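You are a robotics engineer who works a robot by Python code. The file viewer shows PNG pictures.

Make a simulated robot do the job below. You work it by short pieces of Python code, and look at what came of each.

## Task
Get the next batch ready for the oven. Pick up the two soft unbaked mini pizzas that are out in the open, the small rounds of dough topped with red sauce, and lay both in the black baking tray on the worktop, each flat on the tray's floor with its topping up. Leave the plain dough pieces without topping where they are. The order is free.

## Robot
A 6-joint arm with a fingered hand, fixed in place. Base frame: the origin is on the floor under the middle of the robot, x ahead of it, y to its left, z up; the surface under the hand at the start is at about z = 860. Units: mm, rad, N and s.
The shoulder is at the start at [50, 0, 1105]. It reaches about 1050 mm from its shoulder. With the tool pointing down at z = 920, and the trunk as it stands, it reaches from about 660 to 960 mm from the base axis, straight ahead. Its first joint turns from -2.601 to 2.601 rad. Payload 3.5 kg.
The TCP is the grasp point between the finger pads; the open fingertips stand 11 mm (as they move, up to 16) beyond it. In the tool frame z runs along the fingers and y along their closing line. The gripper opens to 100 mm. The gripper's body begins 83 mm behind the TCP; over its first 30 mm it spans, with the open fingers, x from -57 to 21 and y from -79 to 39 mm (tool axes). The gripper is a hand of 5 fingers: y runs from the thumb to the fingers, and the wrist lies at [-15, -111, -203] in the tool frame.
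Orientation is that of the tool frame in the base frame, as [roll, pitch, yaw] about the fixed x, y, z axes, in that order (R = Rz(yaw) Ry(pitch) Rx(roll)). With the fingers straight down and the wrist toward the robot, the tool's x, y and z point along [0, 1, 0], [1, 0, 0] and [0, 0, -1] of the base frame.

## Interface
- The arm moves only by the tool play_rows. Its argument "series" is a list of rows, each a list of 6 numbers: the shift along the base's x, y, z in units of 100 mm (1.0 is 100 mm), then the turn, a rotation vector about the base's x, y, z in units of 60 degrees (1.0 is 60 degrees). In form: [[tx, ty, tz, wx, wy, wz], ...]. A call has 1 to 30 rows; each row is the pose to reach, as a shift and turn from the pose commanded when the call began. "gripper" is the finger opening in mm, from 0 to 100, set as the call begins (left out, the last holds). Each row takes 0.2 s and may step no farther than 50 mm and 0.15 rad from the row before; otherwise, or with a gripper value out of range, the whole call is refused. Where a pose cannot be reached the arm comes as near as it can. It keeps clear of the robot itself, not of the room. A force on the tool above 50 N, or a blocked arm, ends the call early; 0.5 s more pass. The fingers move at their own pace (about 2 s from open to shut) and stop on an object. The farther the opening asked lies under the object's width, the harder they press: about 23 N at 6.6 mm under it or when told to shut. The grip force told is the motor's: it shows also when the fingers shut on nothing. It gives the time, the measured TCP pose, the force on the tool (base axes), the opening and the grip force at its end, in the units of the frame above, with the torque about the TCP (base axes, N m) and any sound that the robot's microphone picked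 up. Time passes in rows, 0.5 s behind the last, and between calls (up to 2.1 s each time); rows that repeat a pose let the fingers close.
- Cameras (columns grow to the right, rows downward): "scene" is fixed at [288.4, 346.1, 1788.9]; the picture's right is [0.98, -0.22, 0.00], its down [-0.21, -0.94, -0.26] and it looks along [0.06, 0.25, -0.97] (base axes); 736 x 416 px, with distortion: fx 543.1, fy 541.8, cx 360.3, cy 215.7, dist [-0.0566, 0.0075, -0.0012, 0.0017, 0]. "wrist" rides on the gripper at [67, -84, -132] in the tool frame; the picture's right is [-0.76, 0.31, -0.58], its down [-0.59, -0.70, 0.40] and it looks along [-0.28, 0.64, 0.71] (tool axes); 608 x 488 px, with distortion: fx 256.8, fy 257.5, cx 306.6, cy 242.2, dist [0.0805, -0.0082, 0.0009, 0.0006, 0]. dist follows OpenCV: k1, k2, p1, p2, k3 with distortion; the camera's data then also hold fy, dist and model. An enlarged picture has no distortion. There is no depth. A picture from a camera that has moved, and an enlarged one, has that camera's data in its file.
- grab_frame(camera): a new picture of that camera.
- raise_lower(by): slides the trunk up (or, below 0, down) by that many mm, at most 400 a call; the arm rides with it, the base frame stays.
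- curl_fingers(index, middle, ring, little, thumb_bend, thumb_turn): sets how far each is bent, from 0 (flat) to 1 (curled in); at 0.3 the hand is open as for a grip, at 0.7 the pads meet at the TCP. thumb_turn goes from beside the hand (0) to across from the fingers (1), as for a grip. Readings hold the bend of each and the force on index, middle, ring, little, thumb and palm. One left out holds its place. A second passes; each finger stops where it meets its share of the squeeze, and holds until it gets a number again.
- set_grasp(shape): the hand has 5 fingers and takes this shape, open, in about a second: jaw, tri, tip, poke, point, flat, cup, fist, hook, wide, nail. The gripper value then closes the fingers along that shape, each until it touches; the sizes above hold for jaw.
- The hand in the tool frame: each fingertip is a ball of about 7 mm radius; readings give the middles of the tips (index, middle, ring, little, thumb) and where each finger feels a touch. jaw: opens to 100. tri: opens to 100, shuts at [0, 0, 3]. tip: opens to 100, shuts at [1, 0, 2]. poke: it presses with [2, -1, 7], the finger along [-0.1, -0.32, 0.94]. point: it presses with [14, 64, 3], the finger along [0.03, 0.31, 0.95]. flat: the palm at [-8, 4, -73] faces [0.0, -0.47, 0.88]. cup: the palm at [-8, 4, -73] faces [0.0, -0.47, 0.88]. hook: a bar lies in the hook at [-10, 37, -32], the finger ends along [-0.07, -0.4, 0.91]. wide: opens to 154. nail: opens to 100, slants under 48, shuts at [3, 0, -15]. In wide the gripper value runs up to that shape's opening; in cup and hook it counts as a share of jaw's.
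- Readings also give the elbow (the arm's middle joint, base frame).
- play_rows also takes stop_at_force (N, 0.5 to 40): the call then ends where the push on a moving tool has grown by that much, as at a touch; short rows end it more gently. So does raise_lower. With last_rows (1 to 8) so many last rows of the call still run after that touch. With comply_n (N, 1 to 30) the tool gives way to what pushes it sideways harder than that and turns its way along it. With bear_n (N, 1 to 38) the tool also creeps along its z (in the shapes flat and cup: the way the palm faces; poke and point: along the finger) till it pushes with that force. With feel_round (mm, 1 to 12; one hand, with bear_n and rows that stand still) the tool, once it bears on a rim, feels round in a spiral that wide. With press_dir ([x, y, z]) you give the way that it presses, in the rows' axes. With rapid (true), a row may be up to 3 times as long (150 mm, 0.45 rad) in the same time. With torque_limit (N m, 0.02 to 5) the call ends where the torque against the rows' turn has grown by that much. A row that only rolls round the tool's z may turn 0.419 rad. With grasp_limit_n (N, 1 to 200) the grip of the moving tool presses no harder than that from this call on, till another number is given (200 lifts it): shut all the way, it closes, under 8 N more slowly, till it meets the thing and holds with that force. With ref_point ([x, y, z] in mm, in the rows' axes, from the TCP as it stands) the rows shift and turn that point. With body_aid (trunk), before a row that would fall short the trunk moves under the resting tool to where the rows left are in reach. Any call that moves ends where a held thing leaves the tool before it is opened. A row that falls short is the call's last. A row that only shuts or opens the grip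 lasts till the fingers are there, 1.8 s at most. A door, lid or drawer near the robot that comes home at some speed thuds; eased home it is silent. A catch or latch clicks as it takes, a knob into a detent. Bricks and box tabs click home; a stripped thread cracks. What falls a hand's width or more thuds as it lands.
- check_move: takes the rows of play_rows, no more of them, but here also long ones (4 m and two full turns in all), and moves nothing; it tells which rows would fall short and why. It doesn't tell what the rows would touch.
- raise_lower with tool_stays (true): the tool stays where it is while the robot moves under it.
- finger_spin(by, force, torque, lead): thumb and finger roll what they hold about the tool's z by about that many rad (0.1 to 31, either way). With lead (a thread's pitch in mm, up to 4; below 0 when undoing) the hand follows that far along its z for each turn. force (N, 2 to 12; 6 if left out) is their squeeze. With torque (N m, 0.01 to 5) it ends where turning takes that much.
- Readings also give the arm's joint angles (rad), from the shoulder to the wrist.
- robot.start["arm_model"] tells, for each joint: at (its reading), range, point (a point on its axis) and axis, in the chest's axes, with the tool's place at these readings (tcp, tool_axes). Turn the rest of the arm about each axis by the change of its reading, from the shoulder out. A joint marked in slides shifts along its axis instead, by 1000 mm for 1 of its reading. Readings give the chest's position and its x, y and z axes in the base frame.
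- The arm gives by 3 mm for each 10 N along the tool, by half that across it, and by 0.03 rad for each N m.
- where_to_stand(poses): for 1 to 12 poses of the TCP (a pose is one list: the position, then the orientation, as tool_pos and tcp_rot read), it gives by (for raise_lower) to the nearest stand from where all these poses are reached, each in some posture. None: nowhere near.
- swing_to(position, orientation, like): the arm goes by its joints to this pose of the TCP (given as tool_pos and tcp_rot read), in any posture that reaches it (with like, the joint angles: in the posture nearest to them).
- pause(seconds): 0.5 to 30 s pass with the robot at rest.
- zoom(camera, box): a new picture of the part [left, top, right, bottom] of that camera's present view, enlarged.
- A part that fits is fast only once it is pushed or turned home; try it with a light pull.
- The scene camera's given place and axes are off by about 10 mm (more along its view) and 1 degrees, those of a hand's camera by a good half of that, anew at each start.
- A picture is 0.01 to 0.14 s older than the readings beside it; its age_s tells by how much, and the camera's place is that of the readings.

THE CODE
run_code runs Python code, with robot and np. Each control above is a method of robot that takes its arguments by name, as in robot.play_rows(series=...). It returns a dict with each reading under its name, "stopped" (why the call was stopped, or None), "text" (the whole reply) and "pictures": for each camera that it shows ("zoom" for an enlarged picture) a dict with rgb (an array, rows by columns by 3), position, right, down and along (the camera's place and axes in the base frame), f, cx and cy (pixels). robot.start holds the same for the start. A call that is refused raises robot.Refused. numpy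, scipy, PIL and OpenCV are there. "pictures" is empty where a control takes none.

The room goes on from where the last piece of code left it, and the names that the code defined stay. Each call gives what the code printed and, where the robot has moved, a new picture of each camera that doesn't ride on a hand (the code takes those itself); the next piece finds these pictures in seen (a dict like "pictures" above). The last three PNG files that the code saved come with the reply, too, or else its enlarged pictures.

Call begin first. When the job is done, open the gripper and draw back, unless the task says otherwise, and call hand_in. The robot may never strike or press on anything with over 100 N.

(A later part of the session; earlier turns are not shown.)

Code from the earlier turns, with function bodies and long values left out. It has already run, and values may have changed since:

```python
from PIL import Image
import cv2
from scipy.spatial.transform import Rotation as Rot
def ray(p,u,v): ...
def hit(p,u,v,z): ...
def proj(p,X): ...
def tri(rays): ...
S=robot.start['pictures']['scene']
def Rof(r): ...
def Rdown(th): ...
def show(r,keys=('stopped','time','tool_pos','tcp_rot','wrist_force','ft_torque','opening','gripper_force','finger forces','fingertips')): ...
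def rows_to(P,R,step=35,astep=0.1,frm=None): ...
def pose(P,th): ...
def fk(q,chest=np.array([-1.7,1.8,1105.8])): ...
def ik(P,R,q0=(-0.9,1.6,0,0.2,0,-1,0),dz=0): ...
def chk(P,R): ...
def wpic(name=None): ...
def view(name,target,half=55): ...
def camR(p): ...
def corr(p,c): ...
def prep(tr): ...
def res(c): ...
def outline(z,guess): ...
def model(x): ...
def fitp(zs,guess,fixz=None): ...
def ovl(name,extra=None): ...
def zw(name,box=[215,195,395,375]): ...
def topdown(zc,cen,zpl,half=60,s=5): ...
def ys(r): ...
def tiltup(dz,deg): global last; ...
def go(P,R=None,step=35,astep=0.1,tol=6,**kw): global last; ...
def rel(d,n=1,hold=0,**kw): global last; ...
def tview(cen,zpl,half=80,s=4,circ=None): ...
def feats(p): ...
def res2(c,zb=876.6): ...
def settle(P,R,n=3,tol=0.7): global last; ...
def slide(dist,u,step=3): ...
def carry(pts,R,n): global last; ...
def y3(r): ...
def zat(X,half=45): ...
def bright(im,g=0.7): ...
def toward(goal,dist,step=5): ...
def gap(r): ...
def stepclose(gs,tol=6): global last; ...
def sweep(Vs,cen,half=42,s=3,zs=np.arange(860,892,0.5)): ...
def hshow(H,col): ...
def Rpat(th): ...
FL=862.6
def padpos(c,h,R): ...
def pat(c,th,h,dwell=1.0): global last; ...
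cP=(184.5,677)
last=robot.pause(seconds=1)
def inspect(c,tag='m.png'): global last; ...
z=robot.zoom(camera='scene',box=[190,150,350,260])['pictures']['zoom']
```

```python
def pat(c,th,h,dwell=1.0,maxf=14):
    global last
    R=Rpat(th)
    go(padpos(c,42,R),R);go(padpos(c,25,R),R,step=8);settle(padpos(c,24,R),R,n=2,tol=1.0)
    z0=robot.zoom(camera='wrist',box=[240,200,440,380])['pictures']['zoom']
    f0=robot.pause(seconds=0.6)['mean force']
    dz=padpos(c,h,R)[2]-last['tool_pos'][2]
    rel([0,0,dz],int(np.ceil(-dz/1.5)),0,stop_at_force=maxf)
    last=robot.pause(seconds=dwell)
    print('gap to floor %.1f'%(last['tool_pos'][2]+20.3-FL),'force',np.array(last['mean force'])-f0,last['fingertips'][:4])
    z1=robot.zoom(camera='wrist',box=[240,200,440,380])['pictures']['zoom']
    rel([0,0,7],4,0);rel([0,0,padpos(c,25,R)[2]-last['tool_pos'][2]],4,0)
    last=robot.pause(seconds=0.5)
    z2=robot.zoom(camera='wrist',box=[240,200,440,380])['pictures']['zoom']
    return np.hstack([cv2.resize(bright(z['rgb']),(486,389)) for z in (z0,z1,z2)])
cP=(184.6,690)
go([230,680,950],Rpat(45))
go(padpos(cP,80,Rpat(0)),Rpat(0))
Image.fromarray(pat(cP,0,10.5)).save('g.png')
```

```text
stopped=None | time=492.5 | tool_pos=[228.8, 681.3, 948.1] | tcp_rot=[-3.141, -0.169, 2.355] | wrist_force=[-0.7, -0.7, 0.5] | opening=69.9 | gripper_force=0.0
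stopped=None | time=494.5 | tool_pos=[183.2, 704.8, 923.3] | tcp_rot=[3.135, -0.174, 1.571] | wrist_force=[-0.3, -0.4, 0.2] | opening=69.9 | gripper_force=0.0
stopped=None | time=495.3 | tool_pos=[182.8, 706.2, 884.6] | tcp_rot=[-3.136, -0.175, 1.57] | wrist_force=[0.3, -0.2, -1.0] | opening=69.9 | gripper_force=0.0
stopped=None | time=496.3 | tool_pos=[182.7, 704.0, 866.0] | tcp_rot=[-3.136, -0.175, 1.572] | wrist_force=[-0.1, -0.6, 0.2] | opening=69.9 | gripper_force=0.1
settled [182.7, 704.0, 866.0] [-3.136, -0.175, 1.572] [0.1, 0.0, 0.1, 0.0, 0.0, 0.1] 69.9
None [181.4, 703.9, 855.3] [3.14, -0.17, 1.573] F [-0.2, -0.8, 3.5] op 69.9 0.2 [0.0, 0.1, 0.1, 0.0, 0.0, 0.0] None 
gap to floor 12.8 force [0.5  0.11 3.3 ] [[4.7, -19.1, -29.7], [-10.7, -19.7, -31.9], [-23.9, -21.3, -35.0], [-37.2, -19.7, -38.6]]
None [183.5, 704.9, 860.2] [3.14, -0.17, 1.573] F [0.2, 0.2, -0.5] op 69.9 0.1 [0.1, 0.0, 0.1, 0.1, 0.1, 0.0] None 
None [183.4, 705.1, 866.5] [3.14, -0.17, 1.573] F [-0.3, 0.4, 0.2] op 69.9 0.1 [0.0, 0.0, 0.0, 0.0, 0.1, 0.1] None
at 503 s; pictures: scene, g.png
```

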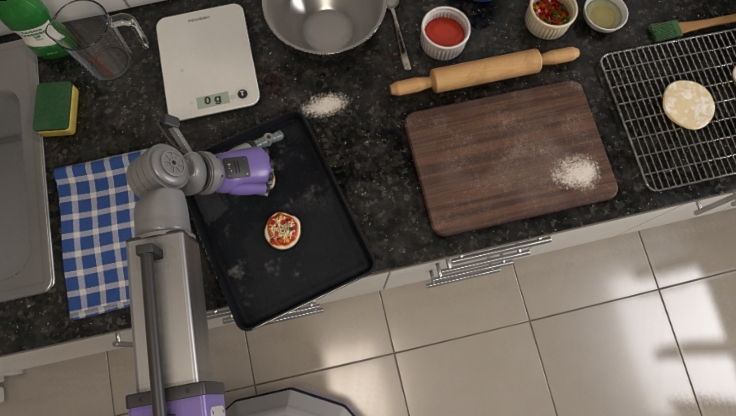

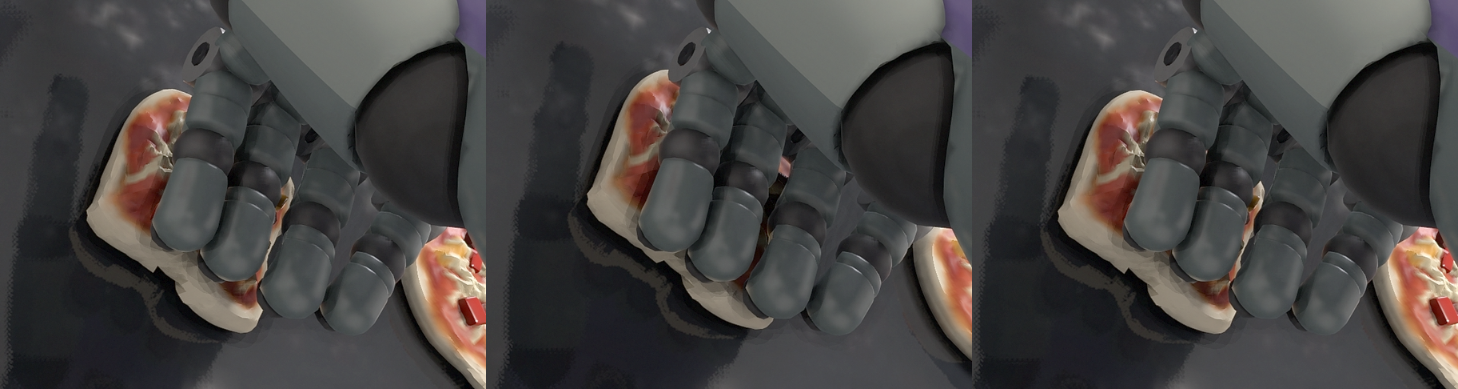

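```python
Image.fromarray(pat((184.6,691),0,6.5,dwell=3,maxf=12)).save('g.png')
rel([0,0,50],4,0)
V3=inspect((185,690))
```

```text
stopped=None | time=503.5 | tool_pos=[181.8, 704.2, 886.1] | tcp_rot=[-3.141, -0.17, 1.571] | wrist_force=[0.2, -0.1, -0.5] | opening=69.9 | gripper_force=0.2
stopped=None | time=504.5 | tool_pos=[182.1, 707.3, 865.9] | tcp_rot=[3.138, -0.181, 1.572] | wrist_force=[0.3, 0.1, -0.3] | opening=69.9 | gripper_force=0.1
settled [182.1, 707.3, 865.9] [3.138, -0.181, 1.572] [0.1, 0.0, 0.0, 0.0, 0.0, 0.0] 69.9
None [181.2, 706.8, 853.1] [3.136, -0.177, 1.574] F [2.2, -0.4, 6.2] op 69.9 0.0 [0.0, 0.1, 0.1, 0.1, 0.0, 0.1] None 
gap to floor 9.5 force [-0.02  0.2   6.36] [[4.7, -19.1, -29.7], [-10.6, -18.8, -31.7], [-24.1, -21.0, -36.1], [-37.2, -19.7, -38.6]]
None [182.0, 705.6, 856.3] [3.138, -0.179, 1.572] F [-1.2, 0.0, 0.4] op 69.9 0.1 [0.0, 0.1, 0.1, 0.0, 0.1, 0.0] None 
stopped in row 4: the held thing left the tool; the commanded pose is now the measured one [180.1, 705.7, 863.2] [3.138, -0.179, 1.573] F [-0.1, 0.6, -0.4] op 69.9 0.0 [0.0, 0.0, 0.1, 0.1, 0.1, 0.0] None 
None [181.8, 705.1, 914.1] [3.138, -0.178, 1.572] F [-0.5, -0.2, -0.3] op 69.9 0.0 [0.0, 0.1, 0.0, 0.0, 0.0, 0.0] None 
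stopped=None | time=516.3 | tool_pos=[148.9, 666.3, 923.8] | tcp_rot=[-3.141, 0.001, 2.09] | wrist_force=[1.2, 1.0, 0.9] | opening=69.9 | gripper_force=0.1
stopped=None | time=519.0 | tool_pos=[221.9, 664.4, 925.8] | tcp_rot=[-3.138, -0.008, 2.976] | wrist_force=[-0.6, -0.6, 0.1] | opening=69.9 | gripper_force=0.1
stopped=None | time=521.6 | tool_pos=[259.8, 670.6, 924.5] | tcp_rot=[3.131, 0.001, -2.529] | wrist_force=[-0.3, 0.6, -0.6] | opening=69.9 | gripper_force=0.1
at 522 s; pictures: scene, g.png, m.png
```

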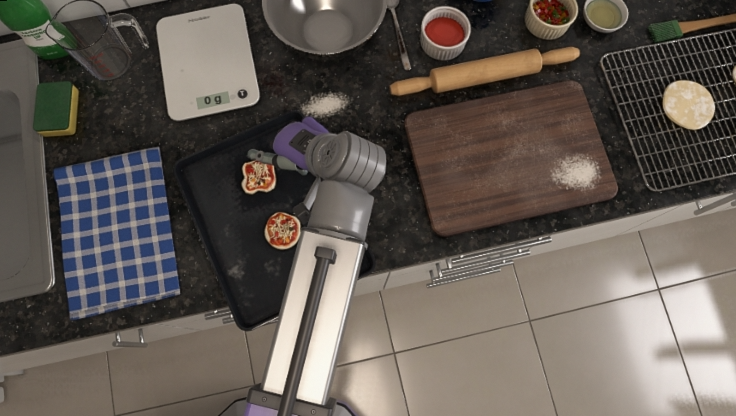

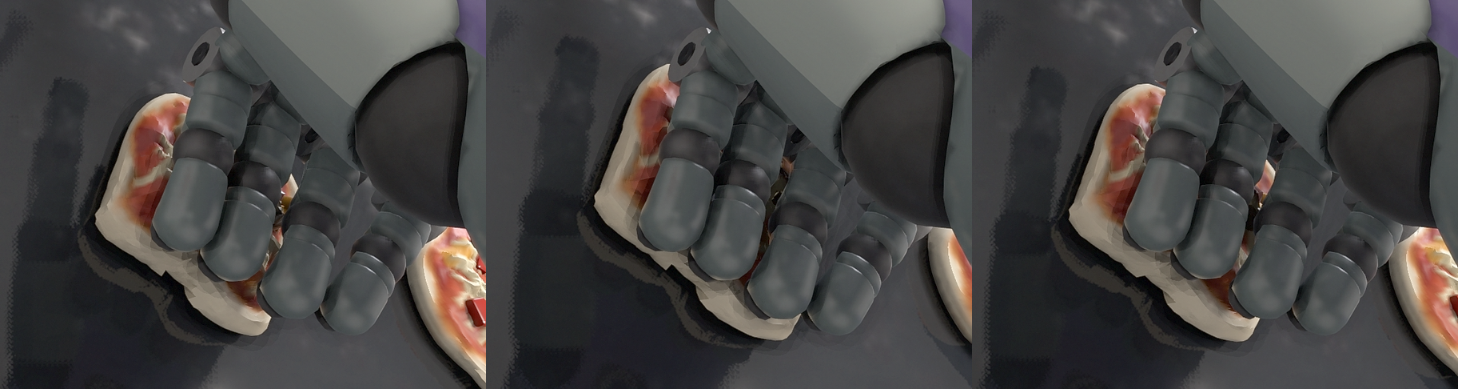

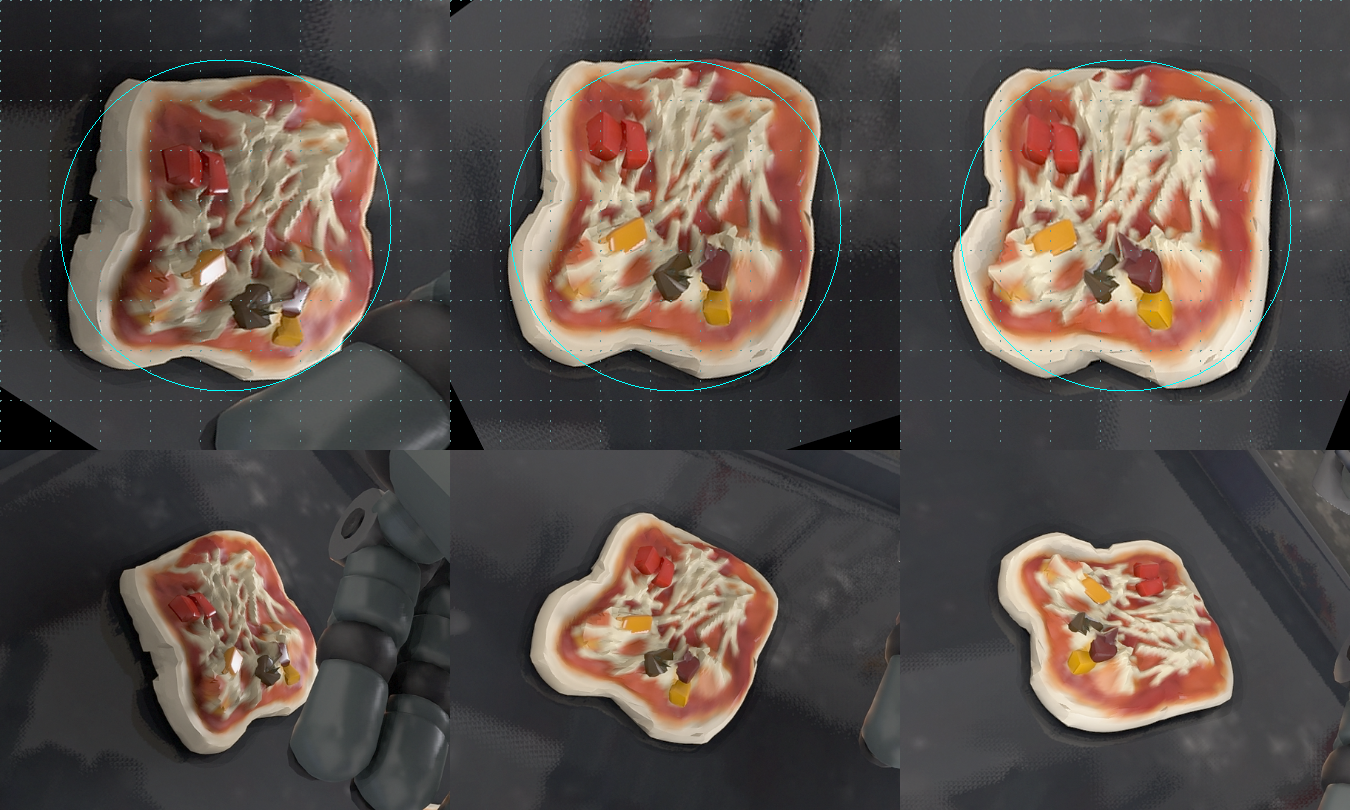

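```python
go([220,680,940],Rpat(95))
go(padpos((170,690),70,Rpat(88)),Rpat(88))
a=pat((170.5,689),88,7.5,dwell=2.5,maxf=10)
rel([0,0,15],2,0)
b=pat((190,689),88,7.5,dwell=2.5,maxf=10)
Image.fromarray(np.vstack([a,b])).save('g.png')
rel([0,0,50],4,0)
V3=inspect((184,690))
```

```text
stopped=None | time=523.7 | tool_pos=[219.3, 679.5, 941.3] | tcp_rot=[-3.139, -0.176, -3.055] | wrist_force=[0.8, -0.2, 0.6] | opening=69.9 | gripper_force=0.0
stopped=None | time=524.7 | tool_pos=[155.9, 688.4, 911.3] | tcp_rot=[-3.142, -0.17, 3.108] | wrist_force=[0.7, 0.0, -0.2] | opening=69.9 | gripper_force=0.0
stopped=None | time=525.6 | tool_pos=[155.1, 687.6, 884.0] | tcp_rot=[3.141, -0.176, 3.103] | wrist_force=[0.2, 0.5, -0.3] | opening=69.9 | gripper_force=0.1
stopped=None | time=526.6 | tool_pos=[154.1, 688.1, 867.3] | tcp_rot=[3.141, -0.176, 3.11] | wrist_force=[-0.3, -0.6, -0.3] | opening=69.9 | gripper_force=0.0
settled [155.3, 687.6, 865.8] [3.141, -0.175, 3.109] [0.0, 0.0, 0.1, 0.0, 0.0, 0.0] 69.9
None [156.8, 688.1, 851.8] [-3.138, -0.168, 3.112] F [0.6, 0.1, 6.6] op 69.9 0.1 [0.0, 0.1, 0.1, 0.1, 0.0, 0.1] None 
gap to floor 9.5 force [-1.1   0.09  4.96] [[4.7, -19.1, -29.7], [-10.5, -18.8, -31.8], [-23.5, -21.0, -36.5], [-37.2, -19.7, -38.6]]
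None [156.1, 686.0, 856.8] [-3.133, -0.173, 3.109] F [-0.3, -0.3, -0.1] op 69.9 0.1 [0.0, 0.1, 0.0, 0.1, 0.0, 0.0] None 
None [154.8, 685.9, 868.0] [-3.137, -0.173, 3.11] F [0.5, 0.2, 0.3] op 69.9 0.1 [0.1, 0.0, 0.0, 0.1, 0.0, 0.0] None 
None [155.7, 688.0, 883.0] [-3.134, -0.171, 3.107] F [0.0, -0.3, 0.0] op 69.9 0.1 [0.0, 0.1, 0.0, 0.1, 0.0, 0.0] None 
stopped=None | time=537.2 | tool_pos=[174.1, 686.3, 884.0] | tcp_rot=[3.139, -0.172, 3.1] | wrist_force=[0.0, -0.5, 0.0] | opening=69.9 | gripper_force=0.1
stopped=None | time=538.2 | tool_pos=[175.5, 689.3, 868.0] | tcp_rot=[3.139, -0.179, 3.108] | wrist_force=[-0.5, -0.2, -0.1] | opening=69.9 | gripper_force=0.0
settled [174.6, 688.2, 868.5] [-3.141, -0.18, 3.108] [0.1, 0.0, 0.0, 0.0, 0.0, 0.1] 69.9
None [175.7, 688.4, 853.2] [3.14, -0.177, 3.108] F [0.4, 0.7, 6.2] op 69.9 0.0 [0.1, 0.0, 0.0, 0.1, 0.1, 0.1] None 
gap to floor 10.4 force [0.08 0.35 5.38] [[4.7, -19.1, -29.7], [-9.8, -18.5, -31.4], [-24.2, -21.6, -36.6], [-37.2, -19.7, -38.6]]
stopped in row 4: the held thing left the tool; the commanded pose is now the measured one [174.9, 686.7, 853.8] [3.141, -0.181, 3.109] F [-0.1, -0.4, 1.0] op 69.9 0.0 [0.0, 0.1, 0.1, 0.0, 0.1, 0.0] None 
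None [175.4, 686.9, 867.4] [3.141, -0.181, 3.109] F [1.2, 0.5, 0.1] op 69.9 0.0 [0.0, 0.0, 0.0, 0.0, 0.0, 0.1] None 
None [175.5, 686.9, 916.0] [3.141, -0.181, 3.109] F [-0.2, 0.3, 0.1] op 69.9 0.1 [0.1, 0.0, 0.1, 0.0, 0.0, 0.0] None 
stopped=None | time=552.0 | tool_pos=[149.1, 665.3, 925.9] | tcp_rot=[3.134, 0.0, 2.091] | wrist_force=[0.8, -0.2, 0.3] | opening=69.9 | gripper_force=0.0
stopped=None | time=554.7 | tool_pos=[219.7, 665.4, 926.7] | tcp_rot=[-3.136, 0.001, 2.969] | wrist_force=[0.2, 0.3, -0.1] | opening=69.9 | gripper_force=0.1
stopped=None | time=557.2 | tool_pos=[259.3, 670.5, 924.4] | tcp_rot=[3.14, 0.004, -2.529] | wrist_force=[0.5, 0.2, 0.0] | opening=69.9 | gripper_force=0.0
at 558 s; pictures: scene, g.png, m.png
```

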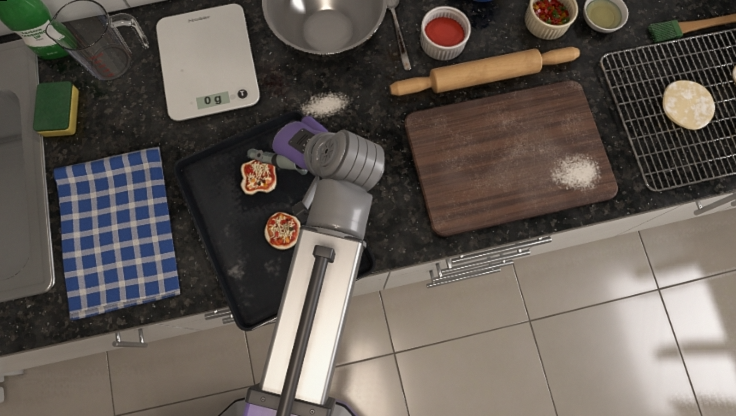

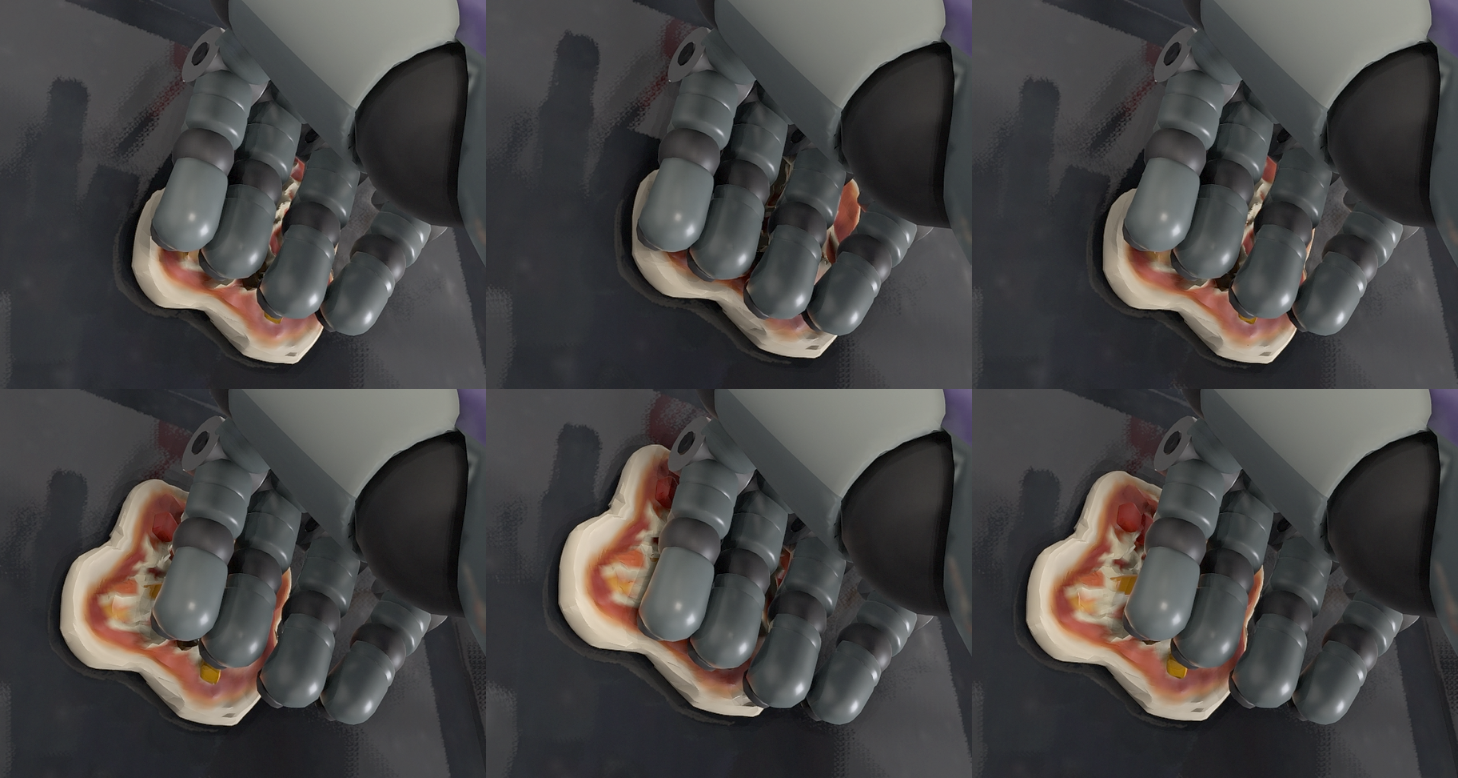

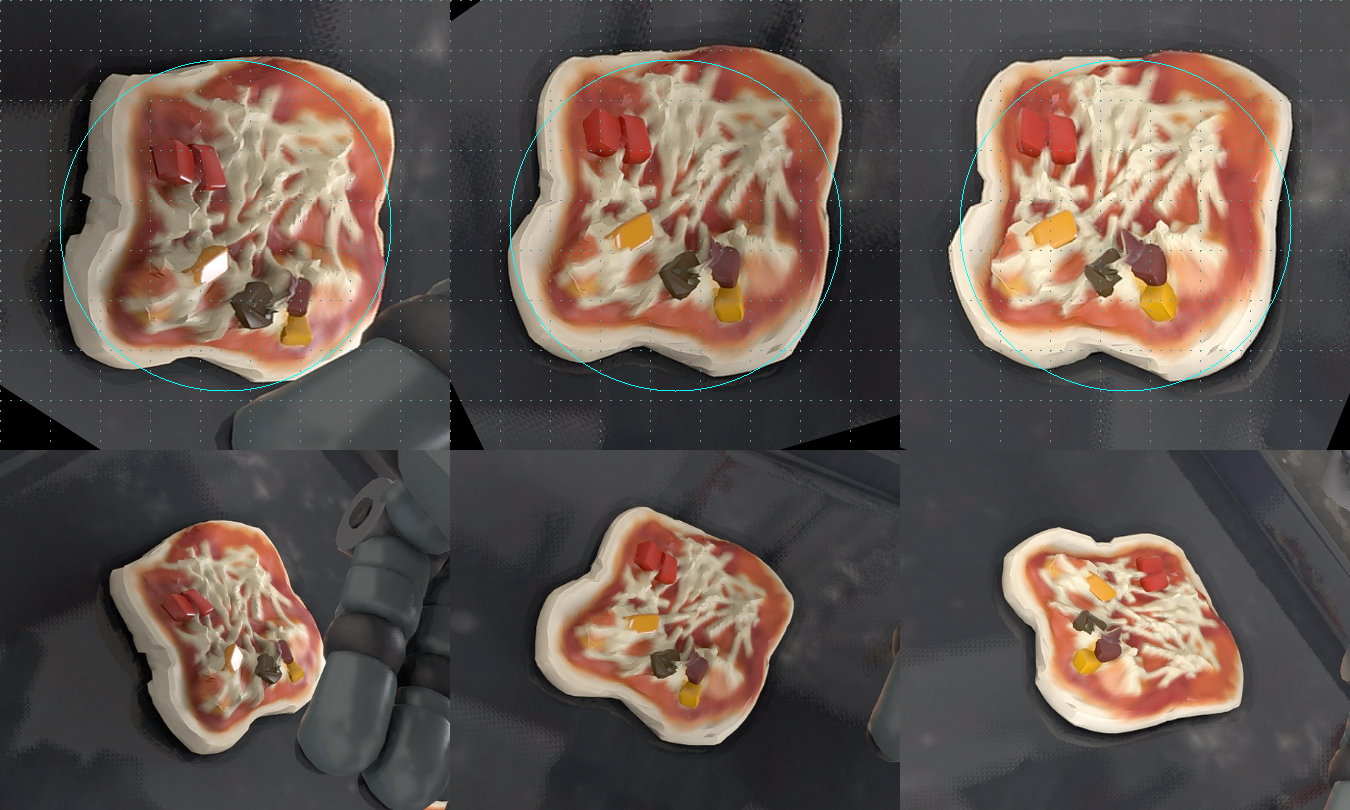

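```python
go([220,680,940],Rpat(95))
go(padpos((162,692),70,Rpat(86)),Rpat(86))
a=pat((162,692),86,8,dwell=2.5,maxf=9)
Image.fromarray(a).save('g.png')
rel([0,0,55],4,0)
V3=inspect((184,690),'m.png')
go([260,640,950],Rdown(80))
go([200,620,950],Rdown(40))
ims=[]
for P,th in [([170,610,925],25),([250,590,925],70),([300,600,925],120)]:
    try:
        go(P,Rdown(th));last=robot.pause(seconds=0.5);ims.append(cv2.resize(bright(zat([208,584,869],50)['rgb']),(450,360)))
    except RuntimeError as e: print(str(e)[:150])
Image.fromarray(np.hstack(ims)).save('s.png')
```

```text
stopped=None | time=559.4 | tool_pos=[219.3, 680.1, 940.0] | tcp_rot=[3.139, -0.181, -3.055] | wrist_force=[0.2, -0.2, -0.5] | opening=69.9 | gripper_force=0.1
stopped=None | time=560.5 | tool_pos=[148.7, 690.6, 912.4] | tcp_rot=[-3.137, -0.168, 3.075] | wrist_force=[-1.2, -0.3, 0.6] | opening=69.9 | gripper_force=0.1
stopped=None | time=561.2 | tool_pos=[147.4, 691.1, 882.9] | tcp_rot=[3.14, -0.172, 3.078] | wrist_force=[-0.2, -0.2, -0.2] | opening=69.9 | gripper_force=0.1
stopped=None | time=562.1 | tool_pos=[145.9, 689.8, 868.4] | tcp_rot=[-3.142, -0.18, 3.069] | wrist_force=[-0.6, 0.2, -0.9] | opening=69.9 | gripper_force=0.1
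settled [146.5, 691.8, 866.2] [-3.14, -0.174, 3.069] [0.0, 0.0, 0.0, 0.0, 0.1, 0.0] 69.9
None [144.8, 691.1, 851.2] [-3.139, -0.169, 3.069] F [-0.8, 0.6, 2.6] op 69.9 0.1 [0.1, 0.1, 0.0, 0.0, 0.1, 0.0] None 
gap to floor 8.6 force [-0.34  0.85  2.33] [[4.7, -19.1, -29.7], [-9.8, -18.0, -30.6], [-23.9, -21.3, -36.6], [-37.2, -19.7, -38.6]]
None [146.7, 691.3, 858.3] [-3.14, -0.172, 3.067] F [0.3, -0.4, 0.2] op 69.9 0.1 [0.1, 0.1, 0.1, 0.1, 0.0, 0.0] None 
None [146.1, 693.7, 866.3] [-3.14, -0.172, 3.067] F [-0.2, 0.3, -0.4] op 69.9 0.0 [0.0, 0.1, 0.1, 0.2, 0.0, 0.0] None 
None [147.3, 693.2, 922.0] [-3.14, -0.172, 3.067] F [0.6, -1.3, 0.4] op 69.9 0.1 [0.1, 0.0, 0.1, 0.0, 0.1, 0.0] None 
stopped=None | time=574.7 | tool_pos=[147.5, 664.9, 923.7] | tcp_rot=[3.136, -0.005, 2.097] | wrist_force=[0.1, -0.2, -0.2] | opening=69.9 | gripper_force=0.0
stopped=None | time=577.4 | tool_pos=[221.2, 664.3, 925.1] | tcp_rot=[-3.137, 0.006, 2.97] | wrist_force=[0.3, -0.1, 1.3] | opening=69.9 | gripper_force=0.2
stopped=None | time=580.0 | tool_pos=[257.1, 671.0, 925.6] | tcp_rot=[3.136, 0.001, -2.531] | wrist_force=[0.2, -0.3, -0.3] | opening=69.9 | gripper_force=0.1
stopped=None | time=582.4 | tool_pos=[260.1, 639.4, 950.8] | tcp_rot=[-3.139, -0.008, 2.966] | wrist_force=[0.9, 0.4, 0.1] | opening=69.9 | gripper_force=0.1
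stopped=None | time=584.3 | tool_pos=[200.4, 619.6, 949.6] | tcp_rot=[3.137, 0.006, 2.276] | wrist_force=[-0.2, -0.3, 0.0] | opening=69.9 | gripper_force=0.2
stopped=None | time=585.6 | tool_pos=[169.9, 609.8, 924.5] | tcp_rot=[3.14, 0.001, 2.0] | wrist_force=[0.1, -0.2, 0.2] | opening=69.9 | gripper_force=0.1
stopped=None | time=588.0 | tool_pos=[250.5, 590.0, 925.0] | tcp_rot=[-3.135, 0.001, 2.795] | wrist_force=[-0.5, 0.3, -0.2] | opening=69.9 | gripper_force=0.1
stopped=None | time=590.7 | tool_pos=[299.7, 599.9, 924.1] | tcp_rot=[-3.141, -0.003, -2.617] | wrist_force=[0.5, 0.5, 0.1] | opening=69.9 | gripper_force=0.1
at 591 s; pictures: scene, g.png, m.png, s.png
```

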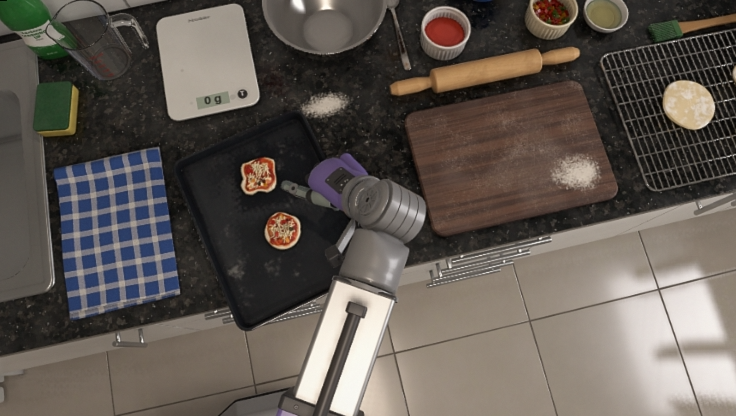

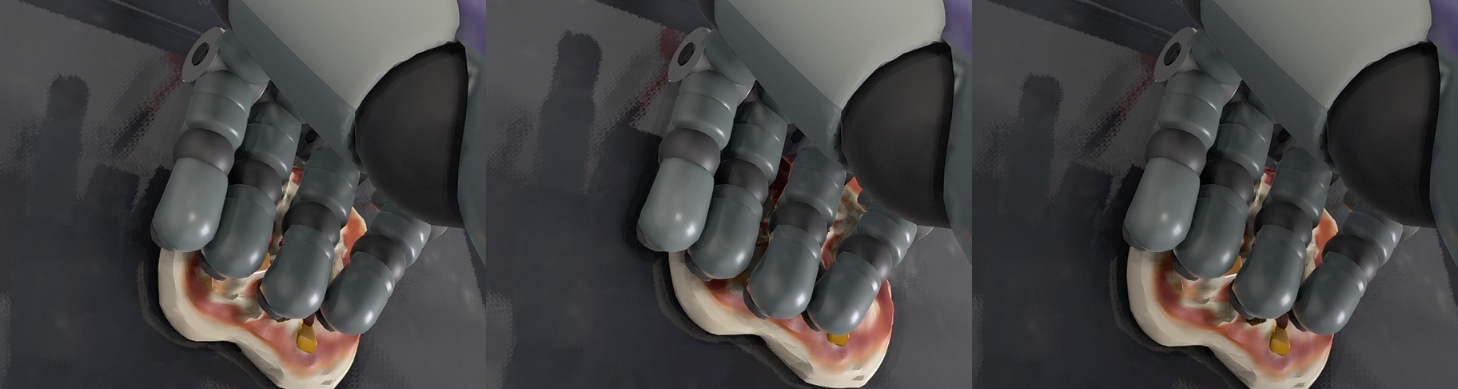

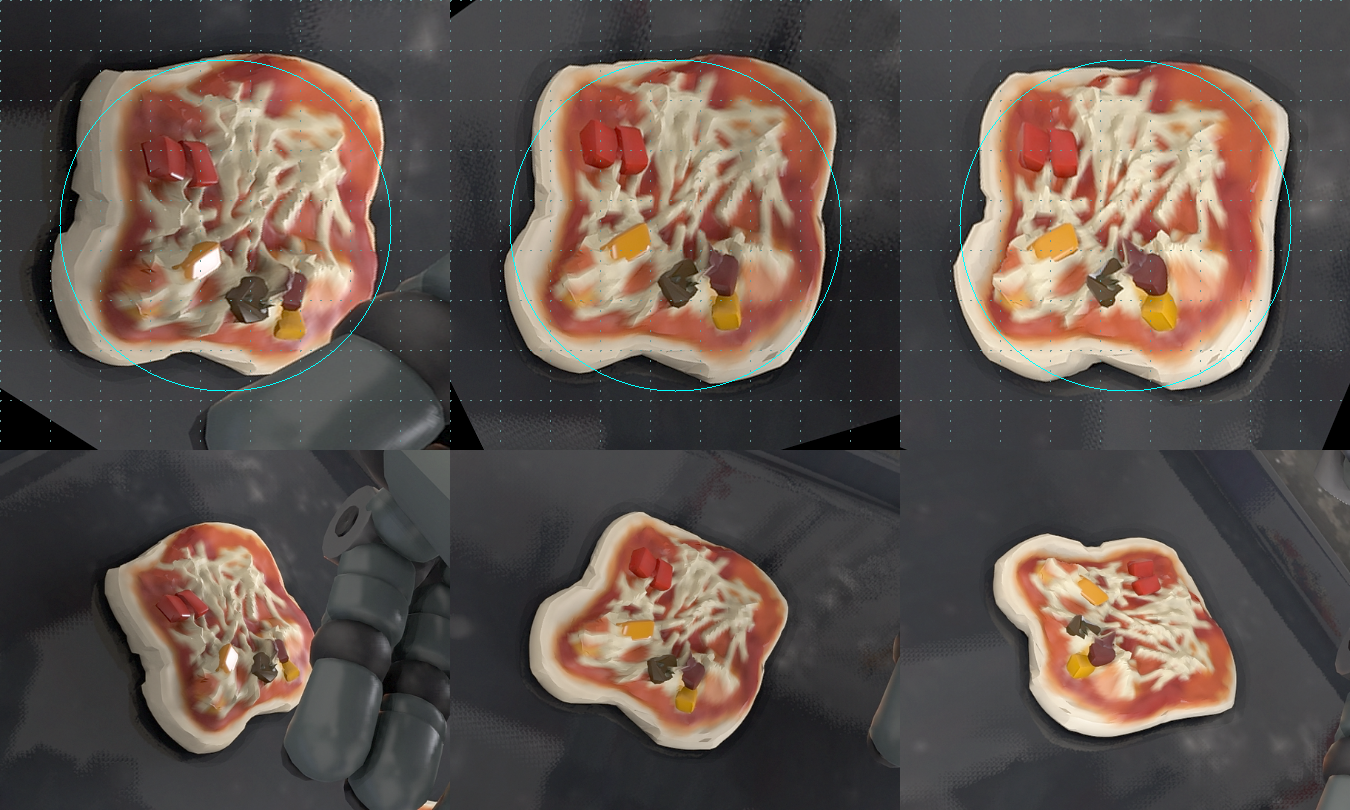

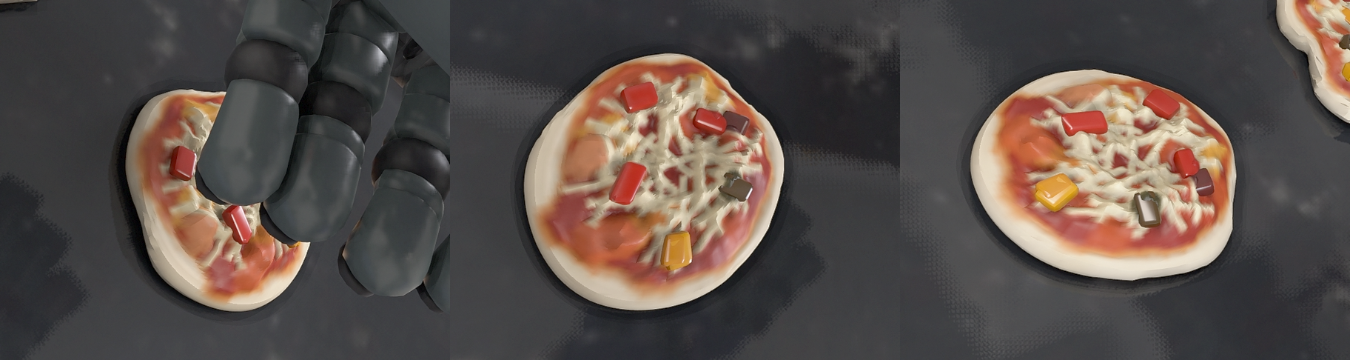

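```python
go([330,600,1040],Rdown(70))
last=robot.set_grasp(shape='jaw')
last=robot.play_rows(series=[[0]*6]*2,gripper=100,grasp_limit_n=200)
go([480,470,1100],Rdown(45))
go([640,250,1120],Rdown(20))
last=robot.pause(seconds=3);show(last)
S1=robot.grab_frame(camera='scene')['pictures']['scene']
d=np.abs(cv2.GaussianBlur(S1['rgb'],(0,0),1).astype(int)-cv2.GaussianBlur(S['rgb'],(0,0),1).astype(int)).max(-1)
Image.fromarray(np.vstack([S['rgb'],np.repeat(np.clip(d*4,0,255).astype(np.uint8)[...,None],3,-1)])).save('d.png')
z=robot.zoom(camera='scene',box=[130,100,420,340])['pictures']['zoom'];Image.fromarray(bright(z['rgb'])).save('z0.png')
```

```text
stopped=None | time=593.5 | tool_pos=[329.5, 600.9, 1040.0] | tcp_rot=[-3.14, -0.001, 2.788] | wrist_force=[0.8, 1.1, -0.5] | opening=69.9 | gripper_force=0.0
stopped=None | time=596.7 | tool_pos=[480.7, 468.8, 1100.4] | tcp_rot=[-3.138, -0.006, 2.36] | wrist_force=[0.0, 0.1, -0.1] | opening=99.6 | gripper_force=0.2
stopped=None | time=599.3 | tool_pos=[640.1, 252.0, 1119.7] | tcp_rot=[3.138, 0.002, 1.916] | wrist_force=[-0.2, -0.2, -0.3] | opening=99.6 | gripper_force=0.1
stopped=None | time=602.3 | tool_pos=[640.0, 252.0, 1119.7] | tcp_rot=[3.138, 0.002, 1.916] | wrist_force=[0.3, -0.2, 0.2] | ft_torque=[-0.04, 0.01, 0.0] | opening=99.6 | gripper_force=0.0 | finger forces=[0.0, 0.0, 0.1, 0.0, 0.1, 0.0] | fingertips=[[7.6, 55.4, 0.0], [-11.2, 57.4, 3.9], [-27.1, 57.9, -0.4], [-43.4, 53.5, -20.7], [-0.5, -58.2, 3.2]]
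at 602 s; pictures: scene, d.png, z0.png
```

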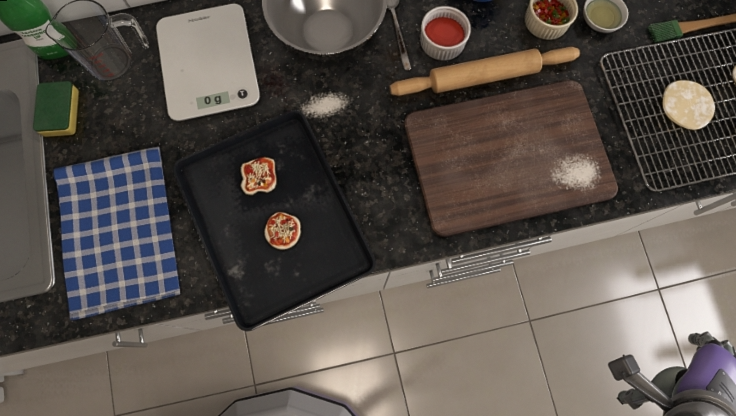

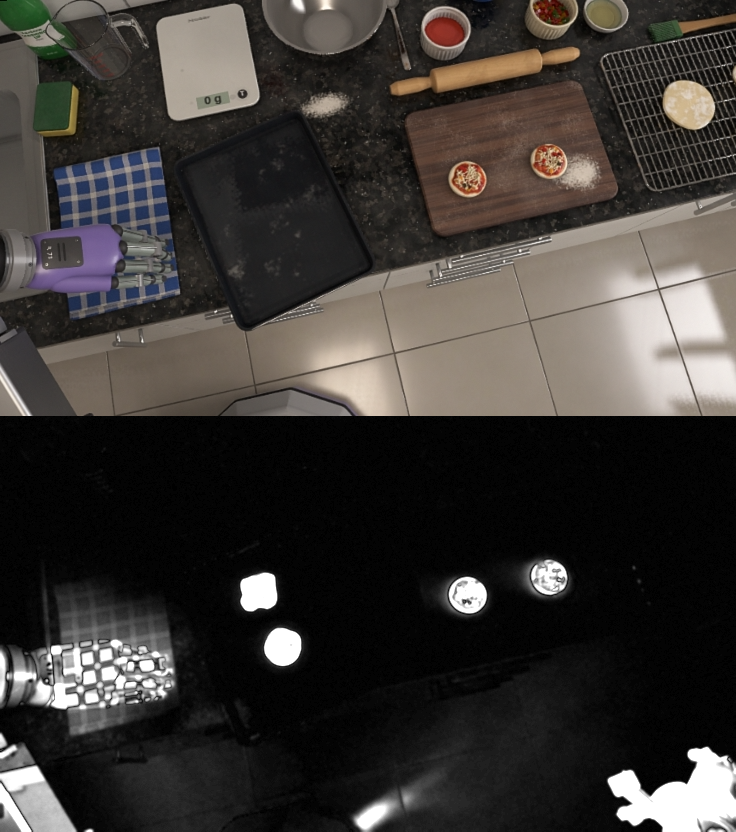

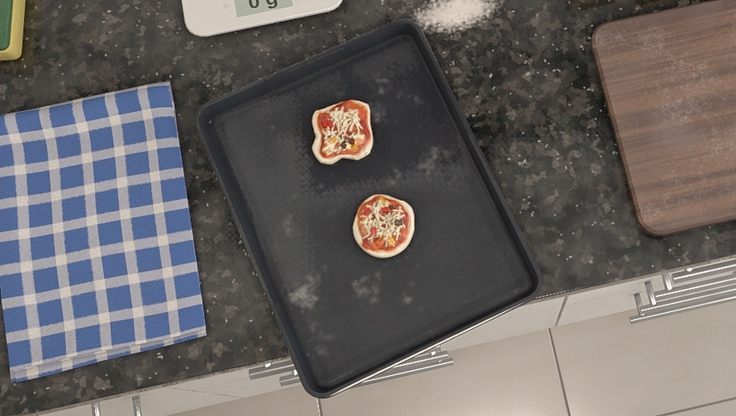

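Request:
hand_in()

```text
Handed in.
```

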